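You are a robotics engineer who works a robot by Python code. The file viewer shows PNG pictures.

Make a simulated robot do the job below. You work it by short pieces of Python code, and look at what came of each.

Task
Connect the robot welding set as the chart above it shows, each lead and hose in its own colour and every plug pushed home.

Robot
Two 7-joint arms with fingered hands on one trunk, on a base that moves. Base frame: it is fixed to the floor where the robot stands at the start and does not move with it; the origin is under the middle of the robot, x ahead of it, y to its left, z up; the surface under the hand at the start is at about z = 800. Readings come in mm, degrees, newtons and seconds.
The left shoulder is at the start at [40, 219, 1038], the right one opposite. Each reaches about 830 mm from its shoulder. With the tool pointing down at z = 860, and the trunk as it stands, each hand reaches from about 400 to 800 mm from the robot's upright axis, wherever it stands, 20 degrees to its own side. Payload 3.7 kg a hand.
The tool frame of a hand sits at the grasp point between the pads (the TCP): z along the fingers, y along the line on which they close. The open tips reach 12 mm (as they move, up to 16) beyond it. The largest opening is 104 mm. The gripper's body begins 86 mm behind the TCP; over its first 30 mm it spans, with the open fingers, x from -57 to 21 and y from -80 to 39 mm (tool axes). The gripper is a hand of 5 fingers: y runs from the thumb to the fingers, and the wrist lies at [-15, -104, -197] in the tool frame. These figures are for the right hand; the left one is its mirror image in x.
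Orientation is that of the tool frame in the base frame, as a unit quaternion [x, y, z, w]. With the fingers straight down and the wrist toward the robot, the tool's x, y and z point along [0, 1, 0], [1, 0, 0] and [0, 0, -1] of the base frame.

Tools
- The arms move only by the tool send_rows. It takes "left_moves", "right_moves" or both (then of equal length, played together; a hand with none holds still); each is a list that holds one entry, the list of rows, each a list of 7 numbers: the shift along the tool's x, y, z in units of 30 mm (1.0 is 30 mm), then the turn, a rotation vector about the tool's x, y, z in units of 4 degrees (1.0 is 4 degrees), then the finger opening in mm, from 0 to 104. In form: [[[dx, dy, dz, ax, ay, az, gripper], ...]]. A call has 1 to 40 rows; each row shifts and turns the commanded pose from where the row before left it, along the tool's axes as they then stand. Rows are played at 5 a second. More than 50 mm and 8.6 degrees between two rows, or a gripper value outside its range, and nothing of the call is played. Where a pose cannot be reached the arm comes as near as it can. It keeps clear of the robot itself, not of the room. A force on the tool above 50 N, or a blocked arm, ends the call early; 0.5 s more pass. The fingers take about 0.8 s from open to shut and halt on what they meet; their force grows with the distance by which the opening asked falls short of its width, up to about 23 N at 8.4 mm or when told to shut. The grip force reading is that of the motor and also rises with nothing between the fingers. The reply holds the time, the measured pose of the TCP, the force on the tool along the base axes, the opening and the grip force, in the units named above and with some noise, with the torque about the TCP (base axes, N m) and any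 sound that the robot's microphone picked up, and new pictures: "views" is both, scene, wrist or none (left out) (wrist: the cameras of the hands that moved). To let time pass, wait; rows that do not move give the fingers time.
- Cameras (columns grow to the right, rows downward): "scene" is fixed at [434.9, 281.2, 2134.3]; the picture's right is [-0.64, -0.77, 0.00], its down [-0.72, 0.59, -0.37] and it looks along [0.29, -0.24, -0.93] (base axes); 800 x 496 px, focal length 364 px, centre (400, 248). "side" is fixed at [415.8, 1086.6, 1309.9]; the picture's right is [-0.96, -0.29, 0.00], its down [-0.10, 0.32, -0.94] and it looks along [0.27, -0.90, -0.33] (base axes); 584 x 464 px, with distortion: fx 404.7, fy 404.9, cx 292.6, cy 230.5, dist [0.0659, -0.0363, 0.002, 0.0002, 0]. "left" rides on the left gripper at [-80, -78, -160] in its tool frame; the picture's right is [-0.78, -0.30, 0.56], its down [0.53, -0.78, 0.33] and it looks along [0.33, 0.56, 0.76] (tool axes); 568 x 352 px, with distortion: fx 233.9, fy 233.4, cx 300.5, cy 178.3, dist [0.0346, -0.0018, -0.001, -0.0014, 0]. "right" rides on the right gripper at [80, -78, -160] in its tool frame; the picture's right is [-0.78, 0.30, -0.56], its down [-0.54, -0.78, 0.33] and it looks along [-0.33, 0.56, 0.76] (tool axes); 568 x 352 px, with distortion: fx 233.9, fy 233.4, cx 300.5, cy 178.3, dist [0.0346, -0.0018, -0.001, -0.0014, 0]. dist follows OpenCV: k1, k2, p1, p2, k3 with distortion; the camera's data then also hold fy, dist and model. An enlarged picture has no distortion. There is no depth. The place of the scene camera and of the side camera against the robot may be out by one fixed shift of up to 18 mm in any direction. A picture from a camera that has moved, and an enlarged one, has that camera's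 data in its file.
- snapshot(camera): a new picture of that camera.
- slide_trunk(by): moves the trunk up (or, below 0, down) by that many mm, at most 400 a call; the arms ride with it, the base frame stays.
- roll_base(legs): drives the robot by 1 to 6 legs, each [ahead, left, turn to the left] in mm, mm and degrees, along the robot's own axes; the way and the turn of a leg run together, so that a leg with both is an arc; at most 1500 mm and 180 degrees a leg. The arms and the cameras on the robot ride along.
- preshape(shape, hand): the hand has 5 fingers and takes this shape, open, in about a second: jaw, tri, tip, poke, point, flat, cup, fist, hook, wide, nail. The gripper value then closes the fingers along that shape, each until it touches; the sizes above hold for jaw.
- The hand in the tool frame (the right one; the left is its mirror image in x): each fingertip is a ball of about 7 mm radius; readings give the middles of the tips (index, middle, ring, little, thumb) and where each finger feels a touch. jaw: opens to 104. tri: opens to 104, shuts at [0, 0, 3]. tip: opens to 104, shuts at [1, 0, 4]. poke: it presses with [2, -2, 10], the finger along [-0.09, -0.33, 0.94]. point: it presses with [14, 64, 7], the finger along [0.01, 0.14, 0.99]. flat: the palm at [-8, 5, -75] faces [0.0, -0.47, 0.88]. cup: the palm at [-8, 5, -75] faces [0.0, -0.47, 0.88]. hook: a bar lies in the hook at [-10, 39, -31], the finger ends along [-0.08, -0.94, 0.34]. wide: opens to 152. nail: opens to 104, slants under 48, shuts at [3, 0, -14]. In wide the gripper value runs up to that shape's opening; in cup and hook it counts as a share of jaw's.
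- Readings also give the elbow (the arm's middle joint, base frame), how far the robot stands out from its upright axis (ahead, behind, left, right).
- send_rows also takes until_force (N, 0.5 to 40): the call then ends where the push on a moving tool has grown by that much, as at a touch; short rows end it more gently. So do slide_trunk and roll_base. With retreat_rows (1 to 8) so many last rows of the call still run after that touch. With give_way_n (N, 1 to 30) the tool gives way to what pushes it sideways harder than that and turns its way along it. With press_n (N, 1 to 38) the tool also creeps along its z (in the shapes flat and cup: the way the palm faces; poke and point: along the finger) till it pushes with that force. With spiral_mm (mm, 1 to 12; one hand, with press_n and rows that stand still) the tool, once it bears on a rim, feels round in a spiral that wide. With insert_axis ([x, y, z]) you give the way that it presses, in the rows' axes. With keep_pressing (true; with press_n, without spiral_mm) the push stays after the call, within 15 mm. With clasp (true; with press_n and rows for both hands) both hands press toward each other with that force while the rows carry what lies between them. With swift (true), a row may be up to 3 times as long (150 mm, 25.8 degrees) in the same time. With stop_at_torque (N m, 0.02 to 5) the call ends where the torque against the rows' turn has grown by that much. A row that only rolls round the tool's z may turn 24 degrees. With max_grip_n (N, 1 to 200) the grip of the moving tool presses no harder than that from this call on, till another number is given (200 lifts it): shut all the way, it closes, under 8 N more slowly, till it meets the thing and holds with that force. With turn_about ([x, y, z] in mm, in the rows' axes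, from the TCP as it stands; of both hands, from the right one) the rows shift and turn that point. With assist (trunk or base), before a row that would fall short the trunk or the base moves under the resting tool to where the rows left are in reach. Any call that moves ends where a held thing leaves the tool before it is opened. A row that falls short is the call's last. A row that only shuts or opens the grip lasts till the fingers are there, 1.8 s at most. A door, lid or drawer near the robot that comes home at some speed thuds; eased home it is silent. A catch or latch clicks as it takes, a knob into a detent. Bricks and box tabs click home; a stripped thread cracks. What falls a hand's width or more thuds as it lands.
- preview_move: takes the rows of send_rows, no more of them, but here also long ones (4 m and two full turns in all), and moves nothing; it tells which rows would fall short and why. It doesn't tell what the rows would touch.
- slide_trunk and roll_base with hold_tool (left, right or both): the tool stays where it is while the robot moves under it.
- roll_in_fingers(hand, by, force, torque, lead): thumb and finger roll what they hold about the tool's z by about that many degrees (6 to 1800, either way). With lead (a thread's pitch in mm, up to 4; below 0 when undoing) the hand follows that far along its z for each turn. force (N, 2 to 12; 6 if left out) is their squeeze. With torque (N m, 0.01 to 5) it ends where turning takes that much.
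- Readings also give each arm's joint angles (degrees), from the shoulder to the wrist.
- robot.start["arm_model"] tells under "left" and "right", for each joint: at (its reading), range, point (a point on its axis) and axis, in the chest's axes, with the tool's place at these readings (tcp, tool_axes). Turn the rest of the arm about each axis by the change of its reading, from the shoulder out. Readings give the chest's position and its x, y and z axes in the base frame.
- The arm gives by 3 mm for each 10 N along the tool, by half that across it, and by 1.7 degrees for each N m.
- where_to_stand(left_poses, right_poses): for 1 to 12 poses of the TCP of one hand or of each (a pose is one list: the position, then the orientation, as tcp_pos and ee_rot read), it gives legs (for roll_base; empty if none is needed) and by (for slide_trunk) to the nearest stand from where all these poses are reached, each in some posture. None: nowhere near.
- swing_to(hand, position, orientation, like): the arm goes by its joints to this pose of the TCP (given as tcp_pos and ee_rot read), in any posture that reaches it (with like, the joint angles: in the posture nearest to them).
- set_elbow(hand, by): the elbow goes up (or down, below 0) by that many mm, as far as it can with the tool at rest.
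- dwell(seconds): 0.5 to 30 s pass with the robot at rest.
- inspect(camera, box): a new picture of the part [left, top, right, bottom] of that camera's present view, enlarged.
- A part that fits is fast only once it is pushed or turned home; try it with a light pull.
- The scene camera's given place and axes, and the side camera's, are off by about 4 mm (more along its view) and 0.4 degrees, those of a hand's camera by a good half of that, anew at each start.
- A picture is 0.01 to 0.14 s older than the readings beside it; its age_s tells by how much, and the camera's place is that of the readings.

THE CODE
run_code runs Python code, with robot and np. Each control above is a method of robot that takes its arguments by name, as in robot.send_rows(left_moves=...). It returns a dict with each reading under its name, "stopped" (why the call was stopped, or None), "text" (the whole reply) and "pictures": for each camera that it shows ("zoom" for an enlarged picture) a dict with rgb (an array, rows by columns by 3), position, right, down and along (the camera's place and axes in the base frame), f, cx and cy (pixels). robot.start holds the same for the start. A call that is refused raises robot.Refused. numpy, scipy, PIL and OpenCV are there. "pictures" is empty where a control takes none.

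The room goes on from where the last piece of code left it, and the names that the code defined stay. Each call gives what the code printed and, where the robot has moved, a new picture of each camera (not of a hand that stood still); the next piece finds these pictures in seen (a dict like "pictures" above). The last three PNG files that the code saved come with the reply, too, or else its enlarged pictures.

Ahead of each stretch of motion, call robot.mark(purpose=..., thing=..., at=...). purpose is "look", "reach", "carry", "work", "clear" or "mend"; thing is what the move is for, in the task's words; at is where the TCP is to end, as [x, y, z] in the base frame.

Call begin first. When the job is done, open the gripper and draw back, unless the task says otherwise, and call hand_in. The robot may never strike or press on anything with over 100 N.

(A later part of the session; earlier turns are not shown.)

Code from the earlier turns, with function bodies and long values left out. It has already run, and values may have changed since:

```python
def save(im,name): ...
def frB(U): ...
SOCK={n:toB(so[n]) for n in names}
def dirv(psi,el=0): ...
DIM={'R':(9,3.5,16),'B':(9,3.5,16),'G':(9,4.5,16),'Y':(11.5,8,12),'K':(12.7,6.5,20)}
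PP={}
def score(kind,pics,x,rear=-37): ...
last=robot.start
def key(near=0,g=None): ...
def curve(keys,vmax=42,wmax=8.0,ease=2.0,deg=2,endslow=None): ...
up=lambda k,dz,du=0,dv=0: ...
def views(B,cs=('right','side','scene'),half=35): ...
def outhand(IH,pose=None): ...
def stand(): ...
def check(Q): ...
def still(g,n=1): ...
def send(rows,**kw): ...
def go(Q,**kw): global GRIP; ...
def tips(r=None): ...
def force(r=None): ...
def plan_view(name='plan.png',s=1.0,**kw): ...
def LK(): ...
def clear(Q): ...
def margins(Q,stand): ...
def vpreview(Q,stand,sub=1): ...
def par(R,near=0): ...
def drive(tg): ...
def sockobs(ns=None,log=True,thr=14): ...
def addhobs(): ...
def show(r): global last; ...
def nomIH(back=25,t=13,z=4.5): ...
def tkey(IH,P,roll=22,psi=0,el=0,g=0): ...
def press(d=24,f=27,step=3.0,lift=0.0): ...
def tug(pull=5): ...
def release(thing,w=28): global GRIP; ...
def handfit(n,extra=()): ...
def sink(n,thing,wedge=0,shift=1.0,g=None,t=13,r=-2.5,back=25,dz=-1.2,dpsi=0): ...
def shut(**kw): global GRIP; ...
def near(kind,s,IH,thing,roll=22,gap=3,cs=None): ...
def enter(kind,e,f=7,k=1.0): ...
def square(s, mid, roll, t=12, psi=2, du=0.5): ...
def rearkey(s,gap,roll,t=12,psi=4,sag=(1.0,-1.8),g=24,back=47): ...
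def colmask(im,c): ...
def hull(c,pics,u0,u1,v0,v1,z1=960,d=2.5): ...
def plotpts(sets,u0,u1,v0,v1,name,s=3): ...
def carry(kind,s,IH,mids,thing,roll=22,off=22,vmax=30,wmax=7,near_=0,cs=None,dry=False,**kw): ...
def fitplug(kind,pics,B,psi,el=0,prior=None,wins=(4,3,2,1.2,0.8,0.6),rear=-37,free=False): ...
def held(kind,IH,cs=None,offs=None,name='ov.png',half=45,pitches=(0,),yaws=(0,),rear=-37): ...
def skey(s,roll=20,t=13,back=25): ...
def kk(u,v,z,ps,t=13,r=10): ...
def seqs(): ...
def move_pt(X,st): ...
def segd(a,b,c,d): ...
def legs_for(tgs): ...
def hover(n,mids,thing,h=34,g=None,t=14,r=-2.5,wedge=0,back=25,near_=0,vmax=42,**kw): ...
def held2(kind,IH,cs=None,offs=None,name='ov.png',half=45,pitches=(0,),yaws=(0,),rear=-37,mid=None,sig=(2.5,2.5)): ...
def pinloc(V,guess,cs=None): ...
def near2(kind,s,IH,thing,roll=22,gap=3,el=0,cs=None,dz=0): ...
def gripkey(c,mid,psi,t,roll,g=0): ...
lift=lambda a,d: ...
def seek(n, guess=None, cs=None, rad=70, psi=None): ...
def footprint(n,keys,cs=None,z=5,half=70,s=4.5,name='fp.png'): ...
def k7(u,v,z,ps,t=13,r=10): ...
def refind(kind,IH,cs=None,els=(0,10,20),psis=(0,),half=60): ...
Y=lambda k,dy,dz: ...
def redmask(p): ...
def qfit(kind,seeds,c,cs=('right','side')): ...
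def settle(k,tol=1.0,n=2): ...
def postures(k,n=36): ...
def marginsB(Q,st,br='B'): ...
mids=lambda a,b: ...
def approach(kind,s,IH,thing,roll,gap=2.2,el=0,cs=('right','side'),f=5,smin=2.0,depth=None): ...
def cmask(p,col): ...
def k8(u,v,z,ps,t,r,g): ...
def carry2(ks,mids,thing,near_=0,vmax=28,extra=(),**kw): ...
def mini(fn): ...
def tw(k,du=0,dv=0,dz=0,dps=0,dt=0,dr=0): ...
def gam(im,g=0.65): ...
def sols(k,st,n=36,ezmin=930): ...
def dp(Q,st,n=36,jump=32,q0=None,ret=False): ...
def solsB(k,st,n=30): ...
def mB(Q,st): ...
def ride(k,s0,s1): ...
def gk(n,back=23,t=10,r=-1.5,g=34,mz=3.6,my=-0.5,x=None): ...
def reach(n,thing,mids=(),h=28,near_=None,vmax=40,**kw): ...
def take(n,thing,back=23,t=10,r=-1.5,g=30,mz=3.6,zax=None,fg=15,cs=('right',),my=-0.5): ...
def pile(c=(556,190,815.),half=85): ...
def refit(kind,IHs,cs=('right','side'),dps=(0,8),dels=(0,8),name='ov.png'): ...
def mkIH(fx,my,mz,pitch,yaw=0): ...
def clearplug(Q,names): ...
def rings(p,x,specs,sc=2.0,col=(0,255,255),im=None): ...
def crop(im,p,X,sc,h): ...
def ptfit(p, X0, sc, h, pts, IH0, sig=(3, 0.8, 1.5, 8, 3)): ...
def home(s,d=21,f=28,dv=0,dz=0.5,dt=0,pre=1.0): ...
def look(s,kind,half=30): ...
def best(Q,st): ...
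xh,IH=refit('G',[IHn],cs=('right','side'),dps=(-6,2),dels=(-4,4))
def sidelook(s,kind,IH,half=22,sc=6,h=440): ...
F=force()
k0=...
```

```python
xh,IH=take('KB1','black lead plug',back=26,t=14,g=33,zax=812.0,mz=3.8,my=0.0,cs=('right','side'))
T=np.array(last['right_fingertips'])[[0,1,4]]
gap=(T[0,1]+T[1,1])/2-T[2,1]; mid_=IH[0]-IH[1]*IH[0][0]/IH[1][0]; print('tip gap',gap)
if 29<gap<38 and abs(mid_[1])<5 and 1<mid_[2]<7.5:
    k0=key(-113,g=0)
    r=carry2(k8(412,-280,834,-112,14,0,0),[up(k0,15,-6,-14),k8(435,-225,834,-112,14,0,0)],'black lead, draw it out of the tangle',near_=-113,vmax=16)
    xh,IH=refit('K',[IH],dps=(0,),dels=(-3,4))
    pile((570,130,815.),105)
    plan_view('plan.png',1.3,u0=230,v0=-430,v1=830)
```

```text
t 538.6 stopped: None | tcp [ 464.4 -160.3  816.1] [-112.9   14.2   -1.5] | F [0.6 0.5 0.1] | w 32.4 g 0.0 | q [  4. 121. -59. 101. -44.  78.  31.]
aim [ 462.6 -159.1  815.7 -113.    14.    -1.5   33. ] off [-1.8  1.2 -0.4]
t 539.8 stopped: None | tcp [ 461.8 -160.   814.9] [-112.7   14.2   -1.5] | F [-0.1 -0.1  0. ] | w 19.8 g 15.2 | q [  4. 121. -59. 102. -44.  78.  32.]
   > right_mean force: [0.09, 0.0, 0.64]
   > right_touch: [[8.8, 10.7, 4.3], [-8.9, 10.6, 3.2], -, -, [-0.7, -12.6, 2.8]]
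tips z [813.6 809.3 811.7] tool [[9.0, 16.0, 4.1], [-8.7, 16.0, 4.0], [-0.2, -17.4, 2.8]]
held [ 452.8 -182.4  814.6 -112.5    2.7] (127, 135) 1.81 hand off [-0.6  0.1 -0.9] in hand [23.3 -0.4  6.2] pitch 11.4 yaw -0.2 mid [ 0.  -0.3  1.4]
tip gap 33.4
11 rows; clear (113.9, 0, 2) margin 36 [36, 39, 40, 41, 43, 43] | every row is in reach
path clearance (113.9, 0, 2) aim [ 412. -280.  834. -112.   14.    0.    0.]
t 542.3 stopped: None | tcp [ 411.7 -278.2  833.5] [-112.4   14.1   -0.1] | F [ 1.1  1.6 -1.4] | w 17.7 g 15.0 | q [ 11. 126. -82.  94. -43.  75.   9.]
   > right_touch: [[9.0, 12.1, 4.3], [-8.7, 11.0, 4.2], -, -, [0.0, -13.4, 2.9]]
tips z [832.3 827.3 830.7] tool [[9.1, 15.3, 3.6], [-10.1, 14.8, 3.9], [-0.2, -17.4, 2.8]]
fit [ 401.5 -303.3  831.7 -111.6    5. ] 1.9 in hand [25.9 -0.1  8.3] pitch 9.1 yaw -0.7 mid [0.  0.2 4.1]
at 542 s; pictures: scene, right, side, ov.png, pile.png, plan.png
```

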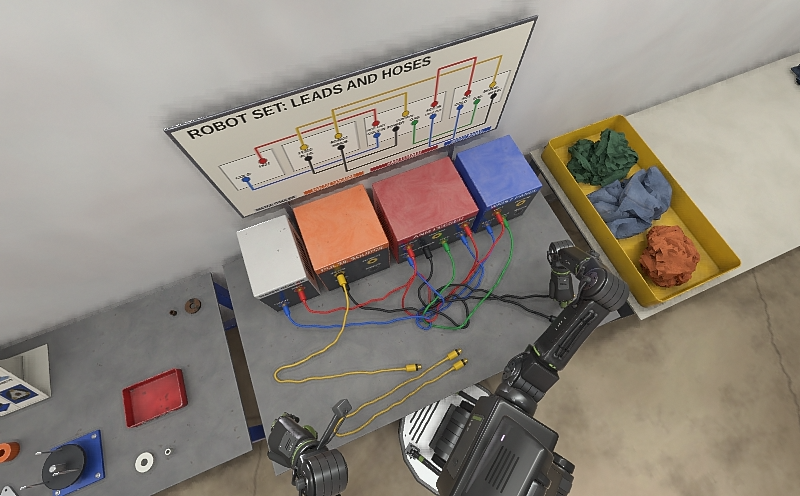

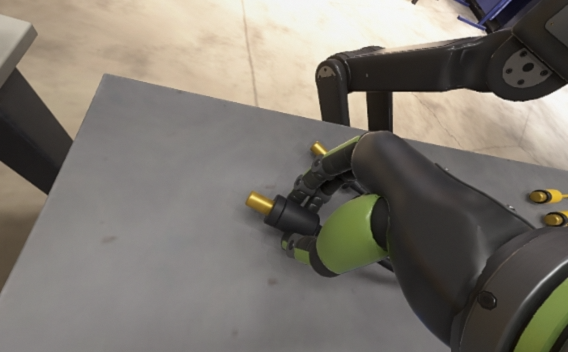

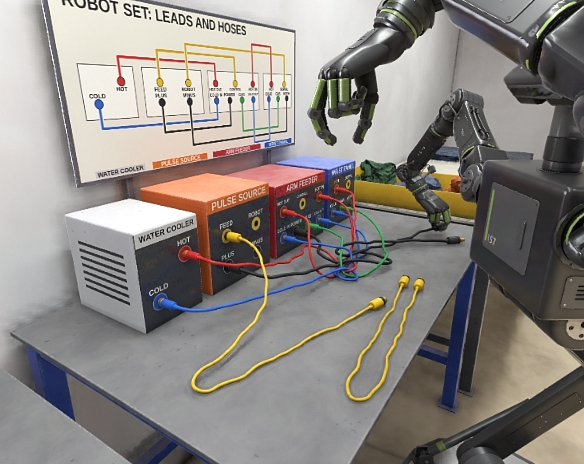

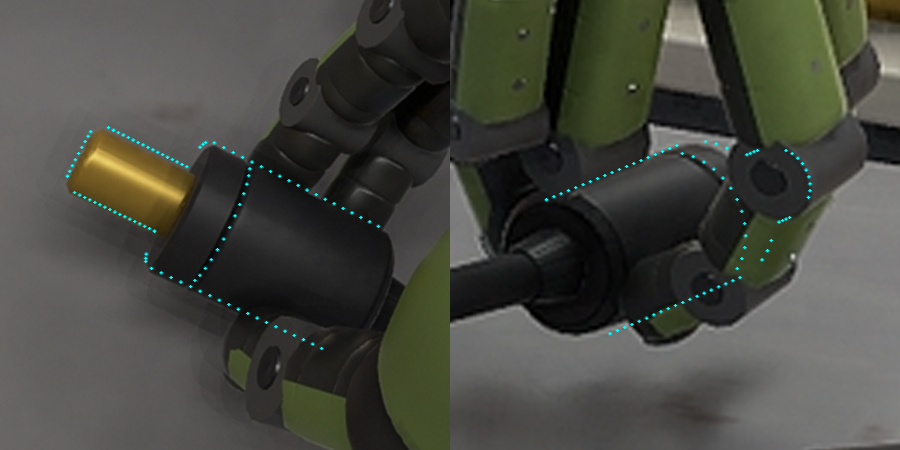

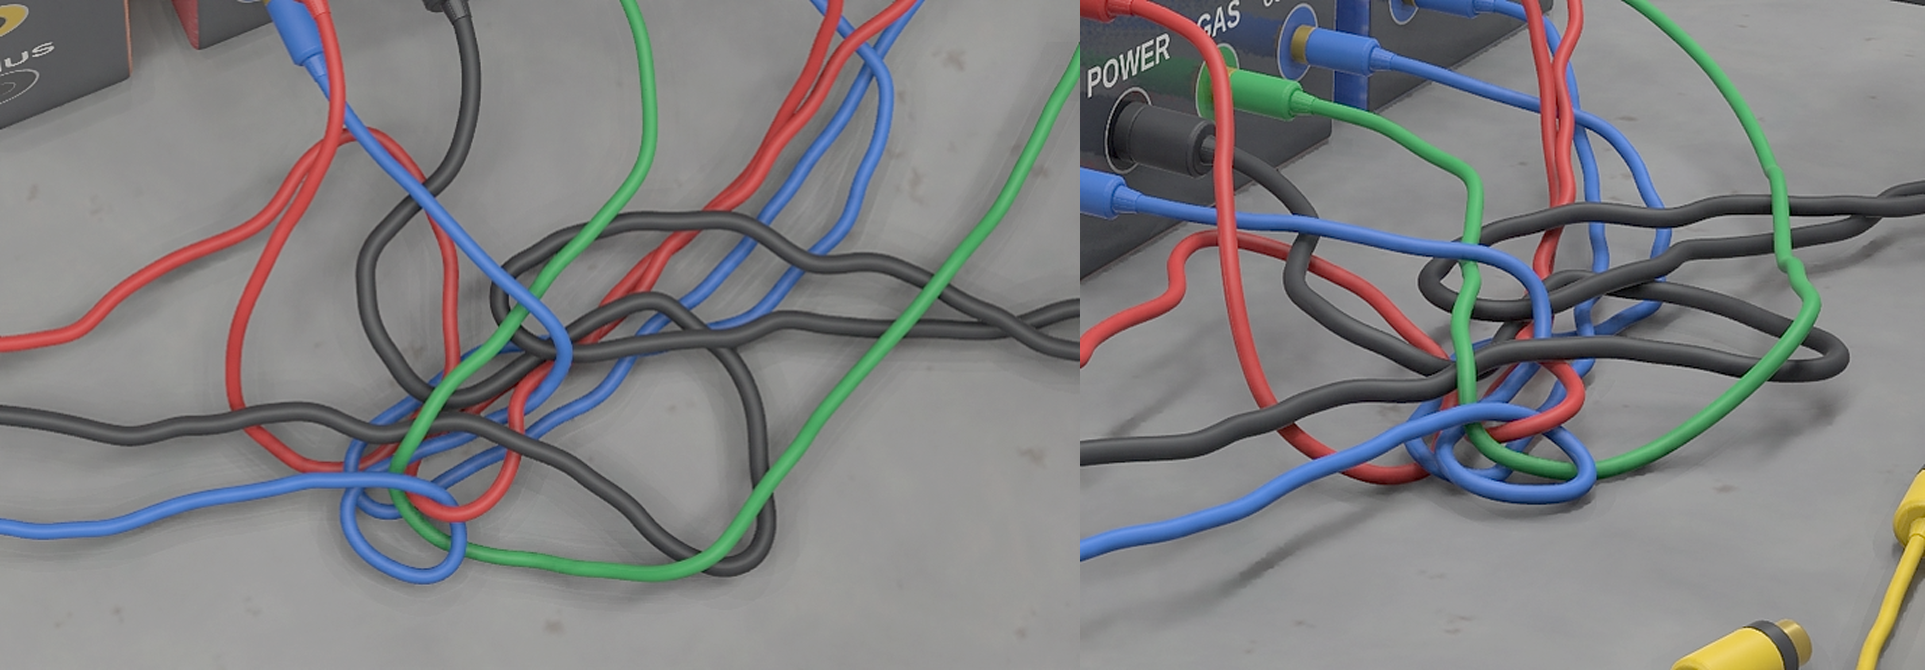

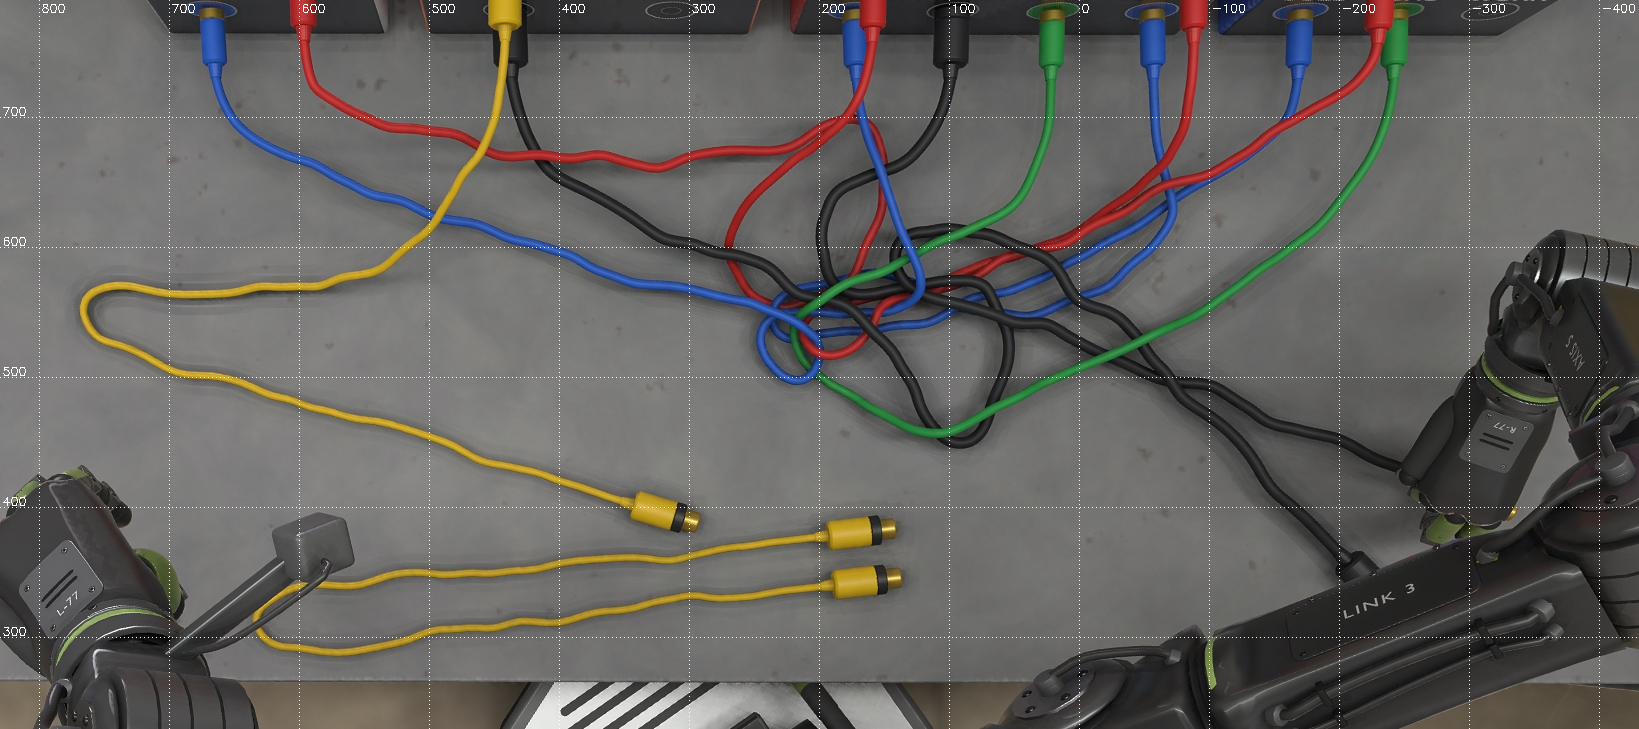

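```python
S=SOCK['WORK']; IHn=mkIH(25,-0.5,3.5,10,1)
ks=tkey(IHn,S-np.array([20+24,0,0]),roll=22); print(ks, clear([up(ks,0,44)]), clearplug([ks,up(ks,0,44)],['W_HOT','W_GAS']))
r=carry2(ks,[k8(500,-335,846,-88,15,3,0),k8(615,-362,858,-58,15,10,0),k8(665,-318,862,-18,12,18,0)],'black lead plug to WORK',near_=-112,vmax=24)
xh,IH=refit('K',[IHn],cs=('right','side'),dps=(-7,1),dels=(-3,5)); print(xh[:3]+20*dirv(xh[3],xh[4])-S)
plan_view('plan.png',1.3,u0=230,v0=-430,v1=830)
```

```text
[ 693.9 -289.6  862.5    1.1   10.4   22.     0. ] (13.9, 0, 0) {'W_HOT': 80.3, 'W_GAS': 55.2}
21 rows; clear (18.3, 20, 0) margin 38 [44, 44, 45, 47, 48, 49, 52, 47, 41, 38, 39] | every row is in reach
path clearance (18.3, 20, 0) aim [ 693.9 -289.6  862.5    1.1   10.4   22.     0. ]
t 546.8 stopped: None | tcp [ 692.5 -287.3  864.2] [ 1.6 10.7 22. ] | F [-0.5  0.8 -1.2] | w 18.2 g 15.8 | q [ 25. 114. -63.  69. -70.  57. -90.]
   > right_touch: [[8.7, 10.7, 3.4], [-8.9, 10.2, 3.9], -, -, [-0.4, -13.2, 4.1]]
tips z [856.  853.4 868.1] tool [[8.0, 15.1, 4.3], [-10.1, 14.8, 3.9], [-0.2, -17.4, 2.8]]
fit [ 718.4 -287.7  862.5   -3.5    4.1] 2.41 in hand [25.2  1.7  5.9] pitch 5.0 yaw 3.1 mid [0.  0.3 3.7]
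[-25.6  -1.1   4.5]
at 547 s; pictures: scene, right, side, ov.png, plan.png
```

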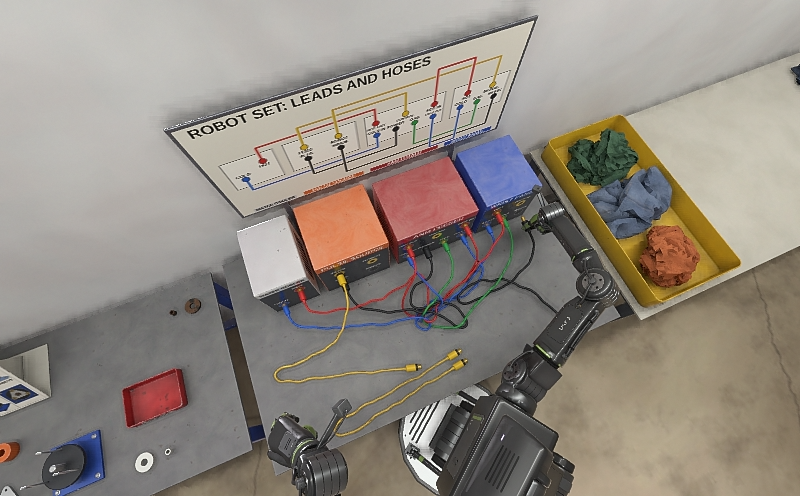

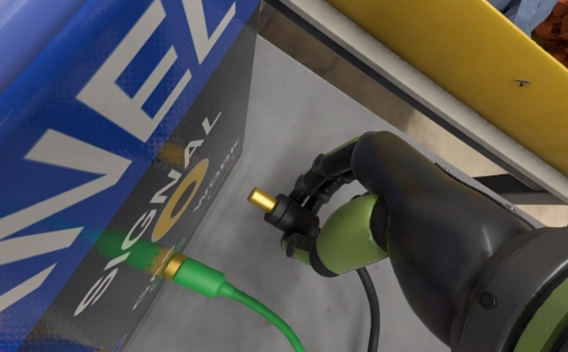

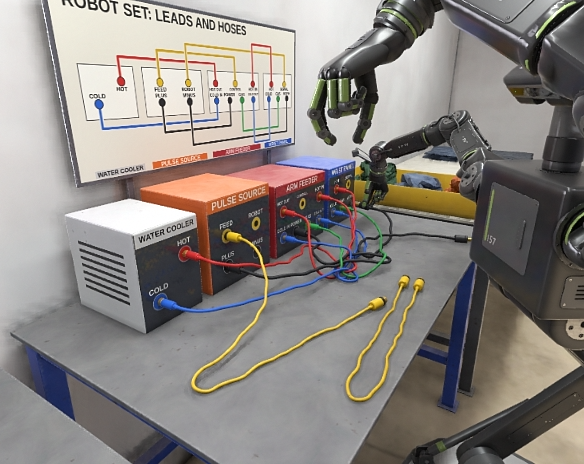

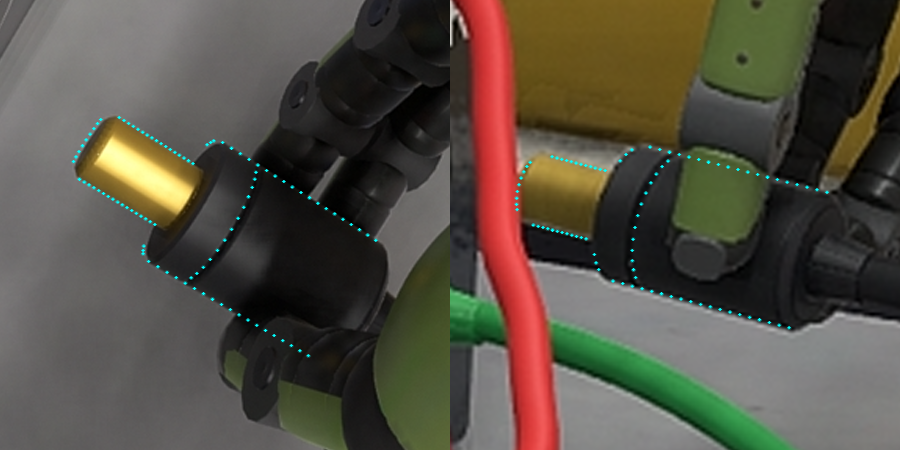

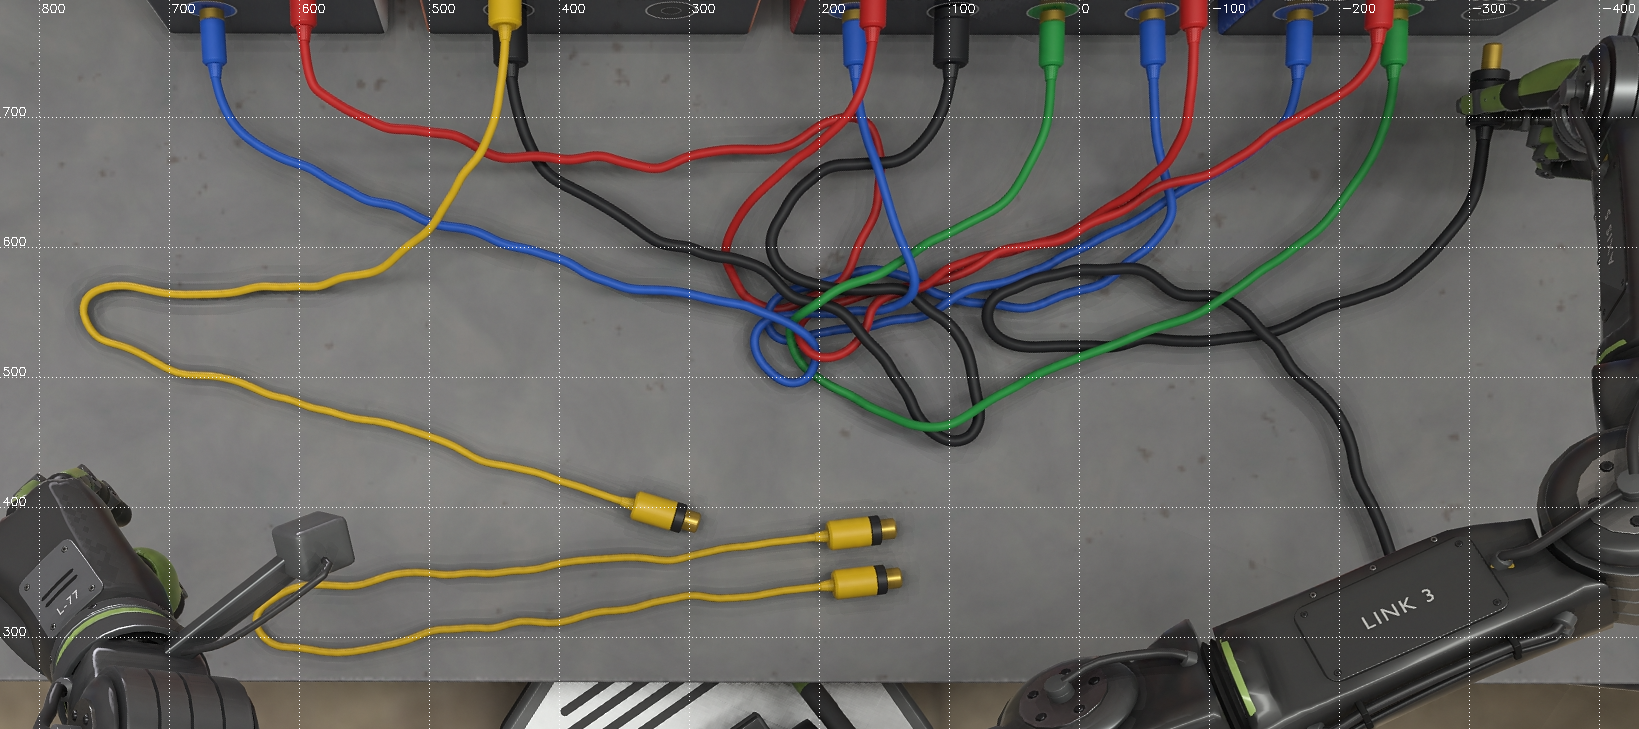

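```python
def sockview(s,kind,xh,cs=('right','side'),half=42):
    S=SOCK[s]; r_,pr,L=DIM[kind]
    X0=S-np.array([22,0,0]); V=views(X0,cs=cs,half=half); ims=[]
    for c_,p in V.items():
        sc=2.6 if c_=='right' else 4
        im=rings(p,np.r_[S,0,0],[(0,pr+1),(0,18.3)],sc,(255,0,255)); im=rings(p,xh,[(L-.5,pr),(0,r_),(-38,r_)],sc,(0,255,255),im)
        ims.append(crop(gam(im,0.8),p,X0-np.array([12,0,0]),sc,470 if len(cs)<3 else 320))
    save(np.hstack(ims),'ov.png')
sockview('WORK','K',xh)
for el in (0,2):
    kh=tkey(IH,S,roll=22,el=el); print(el,kh,clear([up(kh,0,-8)]),clear([tw(kh,4,0,0,0,3)]))
```

```text
0 [ 738.2 -289.   863.     3.4    6.2   22.     0. ] (10.4, 0, 0) (10.1, 0, 7)
2 [ 738.1 -289.   862.1    4.2    8.4   22.     0. ] (11.7, 0, 0) (10.8, 0, 7)
at 547 s; pictures: ov.png
```

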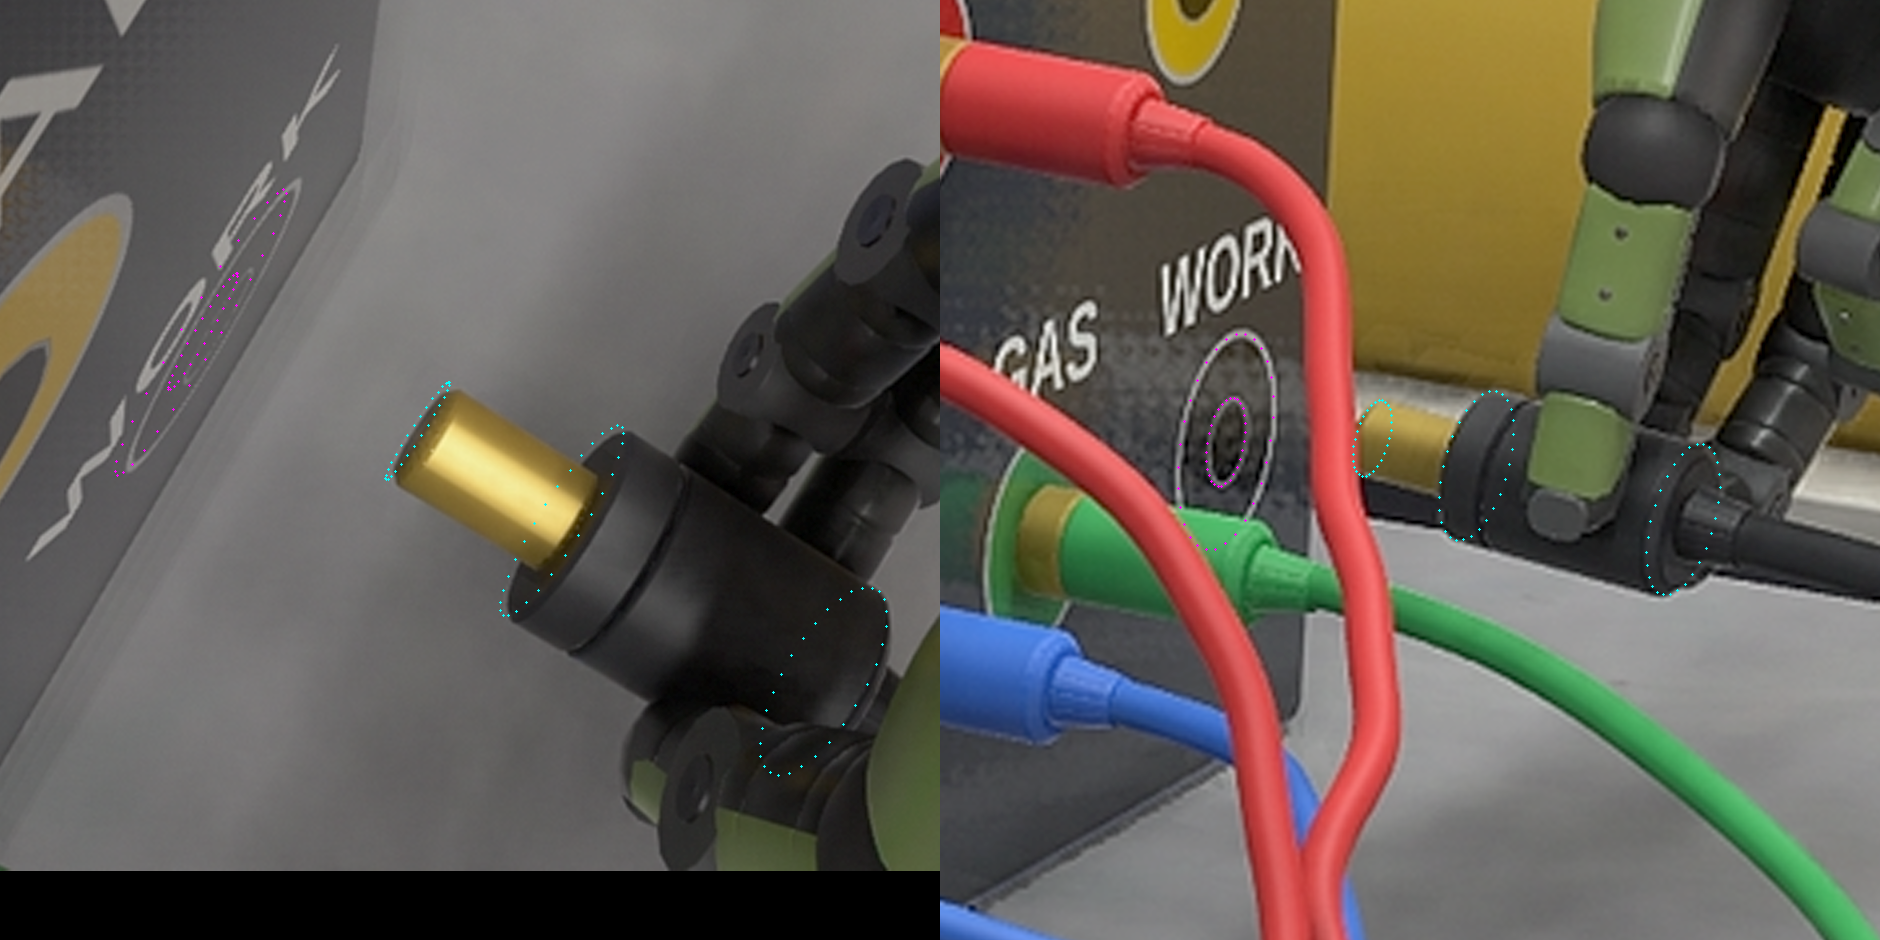

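```python
ks=tkey(IH,S+np.array([-3.2,-0.9,0])-20*dirv(0,0.3),roll=22,el=0.3); print(ks,clear([ks]))
robot.mark(purpose='work',thing='black lead plug into WORK',at=frB(up(ks,0,23)[:3]).tolist())
k0=key(0,g=0); mid=ks.copy(); mid[0]=(k0[0]+ks[0])/2; mid[4]+=1.0
go(curve([k0,mid,ks],vmax=12,wmax=4,ease=1)); tips()
xp=outhand(IH); print(xp, xp[:3]+20*dirv(xp[3],xp[4])-S)
sockview('WORK','K',xp,cs=('side','scene'),half=24)
```

```text
[ 715.  -289.9  862.8    3.5    6.6   22.     0. ] (10.5, 0, 0)
t 547.9 stopped: None | tcp [ 714.4 -290.7  863.1] [ 3.4  6.5 22. ] | F [ 0.4  1.7 -1.1] | w 18.7 g 15.3 | q [ 20. 107. -51.  57. -74.  66. -97.]
   > right_touch: [[7.7, 11.0, 3.1], [-8.7, 10.0, 2.8], -, -, [-1.2, -14.1, 2.7]]
tips z [854.3 852.9 868. ] tool [[8.0, 15.1, 4.3], [-10.1, 14.8, 3.9], [0.6, -18.9, 2.4]]
[ 740.1 -289.6  859.7   -0.1    0.3] [-3.8 -1.8  0.3]
at 548 s; pictures: scene, right, side, ov.png
```

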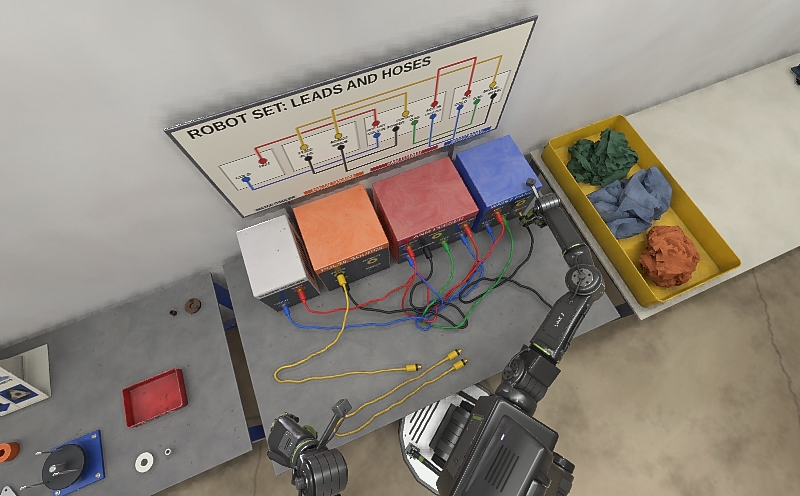

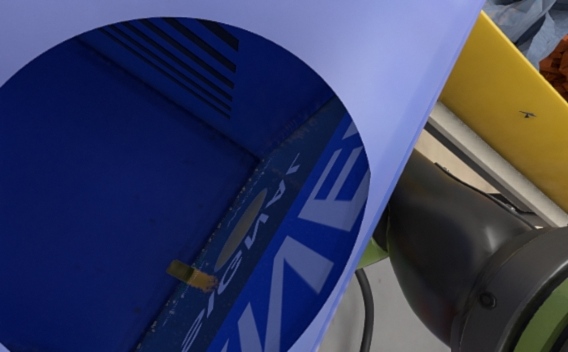

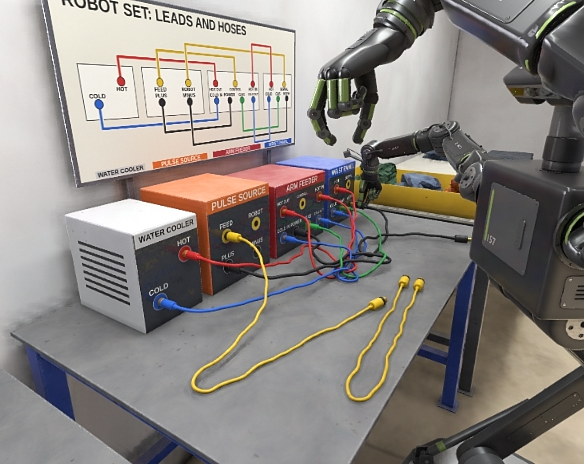

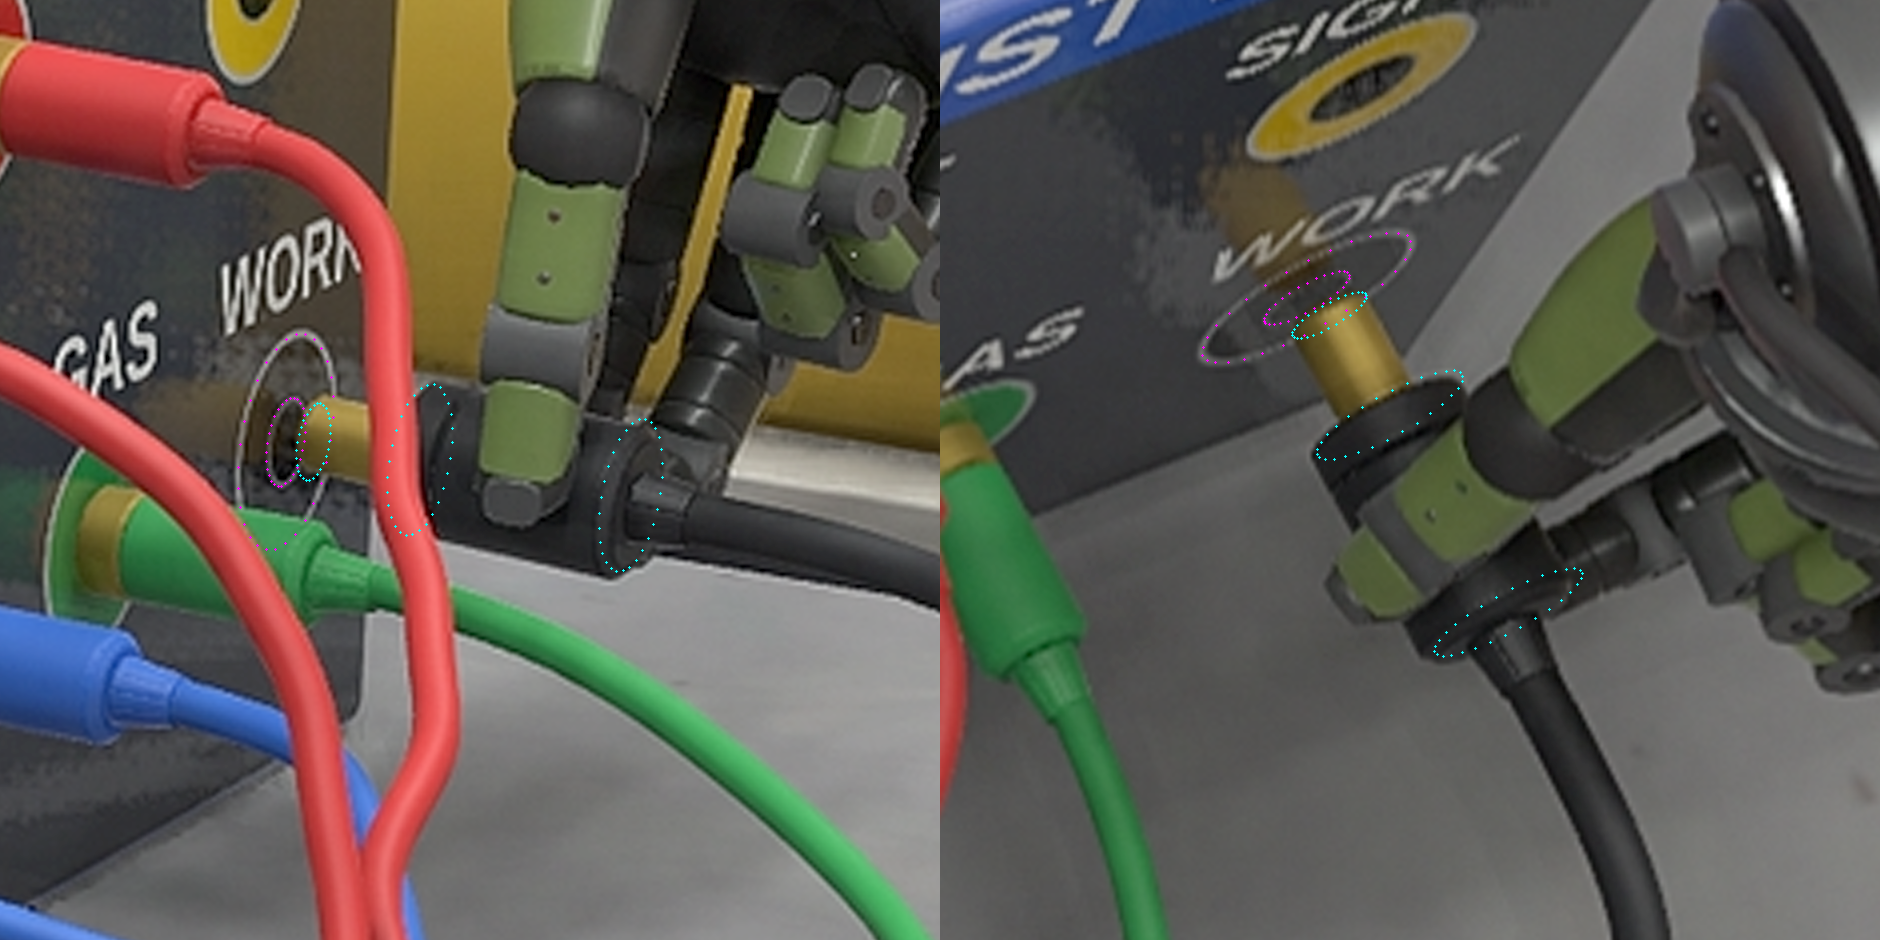

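```python
k0=key(0,g=0); a=tw(k0,0,-0.3,-0.7,2.5)
go([a]+[tw(a,d_) for d_ in np.arange(1.5,18,2.)],until_force=6); tips()
xp=outhand(IH); xp[3]-=2.5; print(xp, xp[:3]+20*dirv(xp[3],xp[4])-S)
sockview('WORK','K',xp,cs=('side','scene'),half=24)
```

```text
t 549.9 stopped: stopped in row 7 (right hand): the force on the tool changed by as much as was asked; the commanded pose now lies on the row's line, as far along as the tool got | tcp [ 722.5 -290.4  860.5] [ 5.7  6.1 21.9] | F [-1.3  0.7 -1.2] | w 18.3 g 14.8 | q [  19.  104.  -48.   54.  -76.   68. -101.]
   > right_touch: [[7.4, 11.1, 3.3], [-9.0, 10.0, 2.8], -, -, [-1.9, -13.9, 3.4]]
tips z [851.5 852.  864.6] tool [[7.7, 15.6, 4.3], [-9.3, 14.4, 2.4], [-3.5, -19.4, 3.0]]
[ 748.1 -288.2  856.9   -0.2   -0.1] [ 4.2 -0.4 -2.6]
at 550 s; pictures: scene, right, side, ov.png
```

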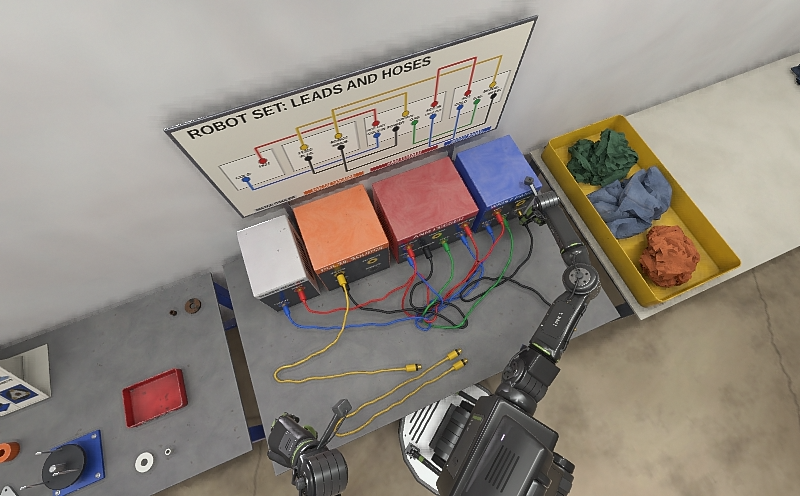

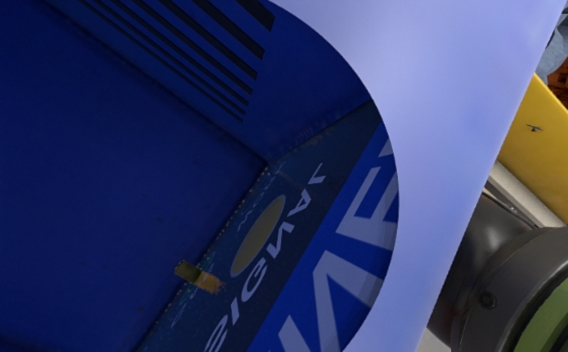

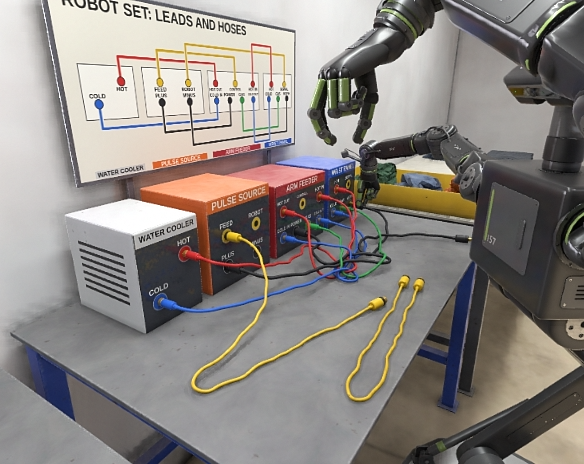

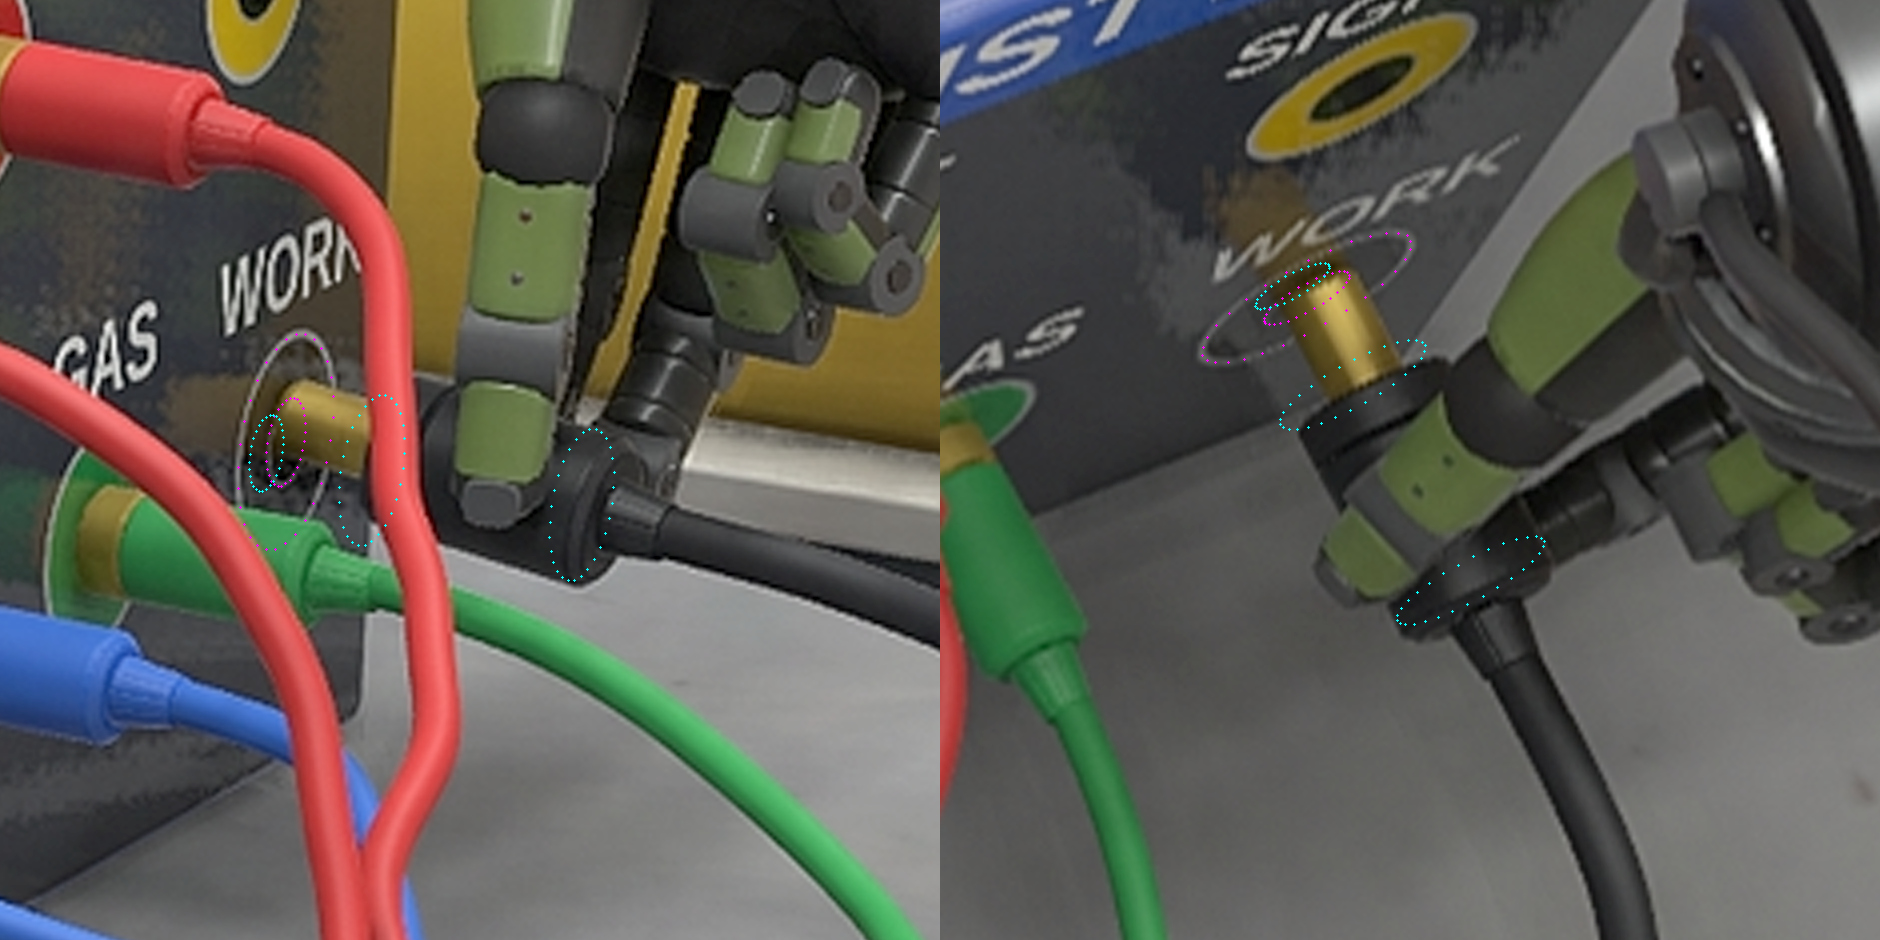

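```python
V=views(S-np.array([24,0,0]),cs=('side','scene'),half=30); res=[]
for ps in (-3,1):
  for el in (5,9):
    for dv,dz in ((-1,1),(-2.5,2)):
      x_,q_=fitplug('K',list(V.values()),S+np.array([-20,dv,dz]),ps,el,free=False,wins=(2.5,1.5,1.0,0.7)); res.append((float(score('K',list(V.values()),x_)),x_))
res.sort(key=lambda t:-t[0])
for s_,x_ in res[:5]: print(round(s_,2),x_,x_[:3]+20*dirv(x_[3],x_[4])-S)
xh=res[0][1]; sockview('WORK','K',xh,cs=('side','scene'),half=24)
```

```text
2.3 [ 743.5 -287.9  861.3    0.6    8. ] [-0.6  0.1  4.6]
2.3 [ 743.5 -287.8  861.3   -0.1    7.9] [-0.5 -0.1  4.5]
2.3 [ 743.5 -287.8  861.3   -0.1    7.9] [-0.5 -0.   4.6]
2.3 [ 743.5 -287.9  861.3   -0.1    7.9] [-0.5 -0.1  4.5]
2.3 [ 743.5 -287.8  861.3    0.     7.9] [-0.5  0.   4.6]
at 550 s; pictures: ov.png
```

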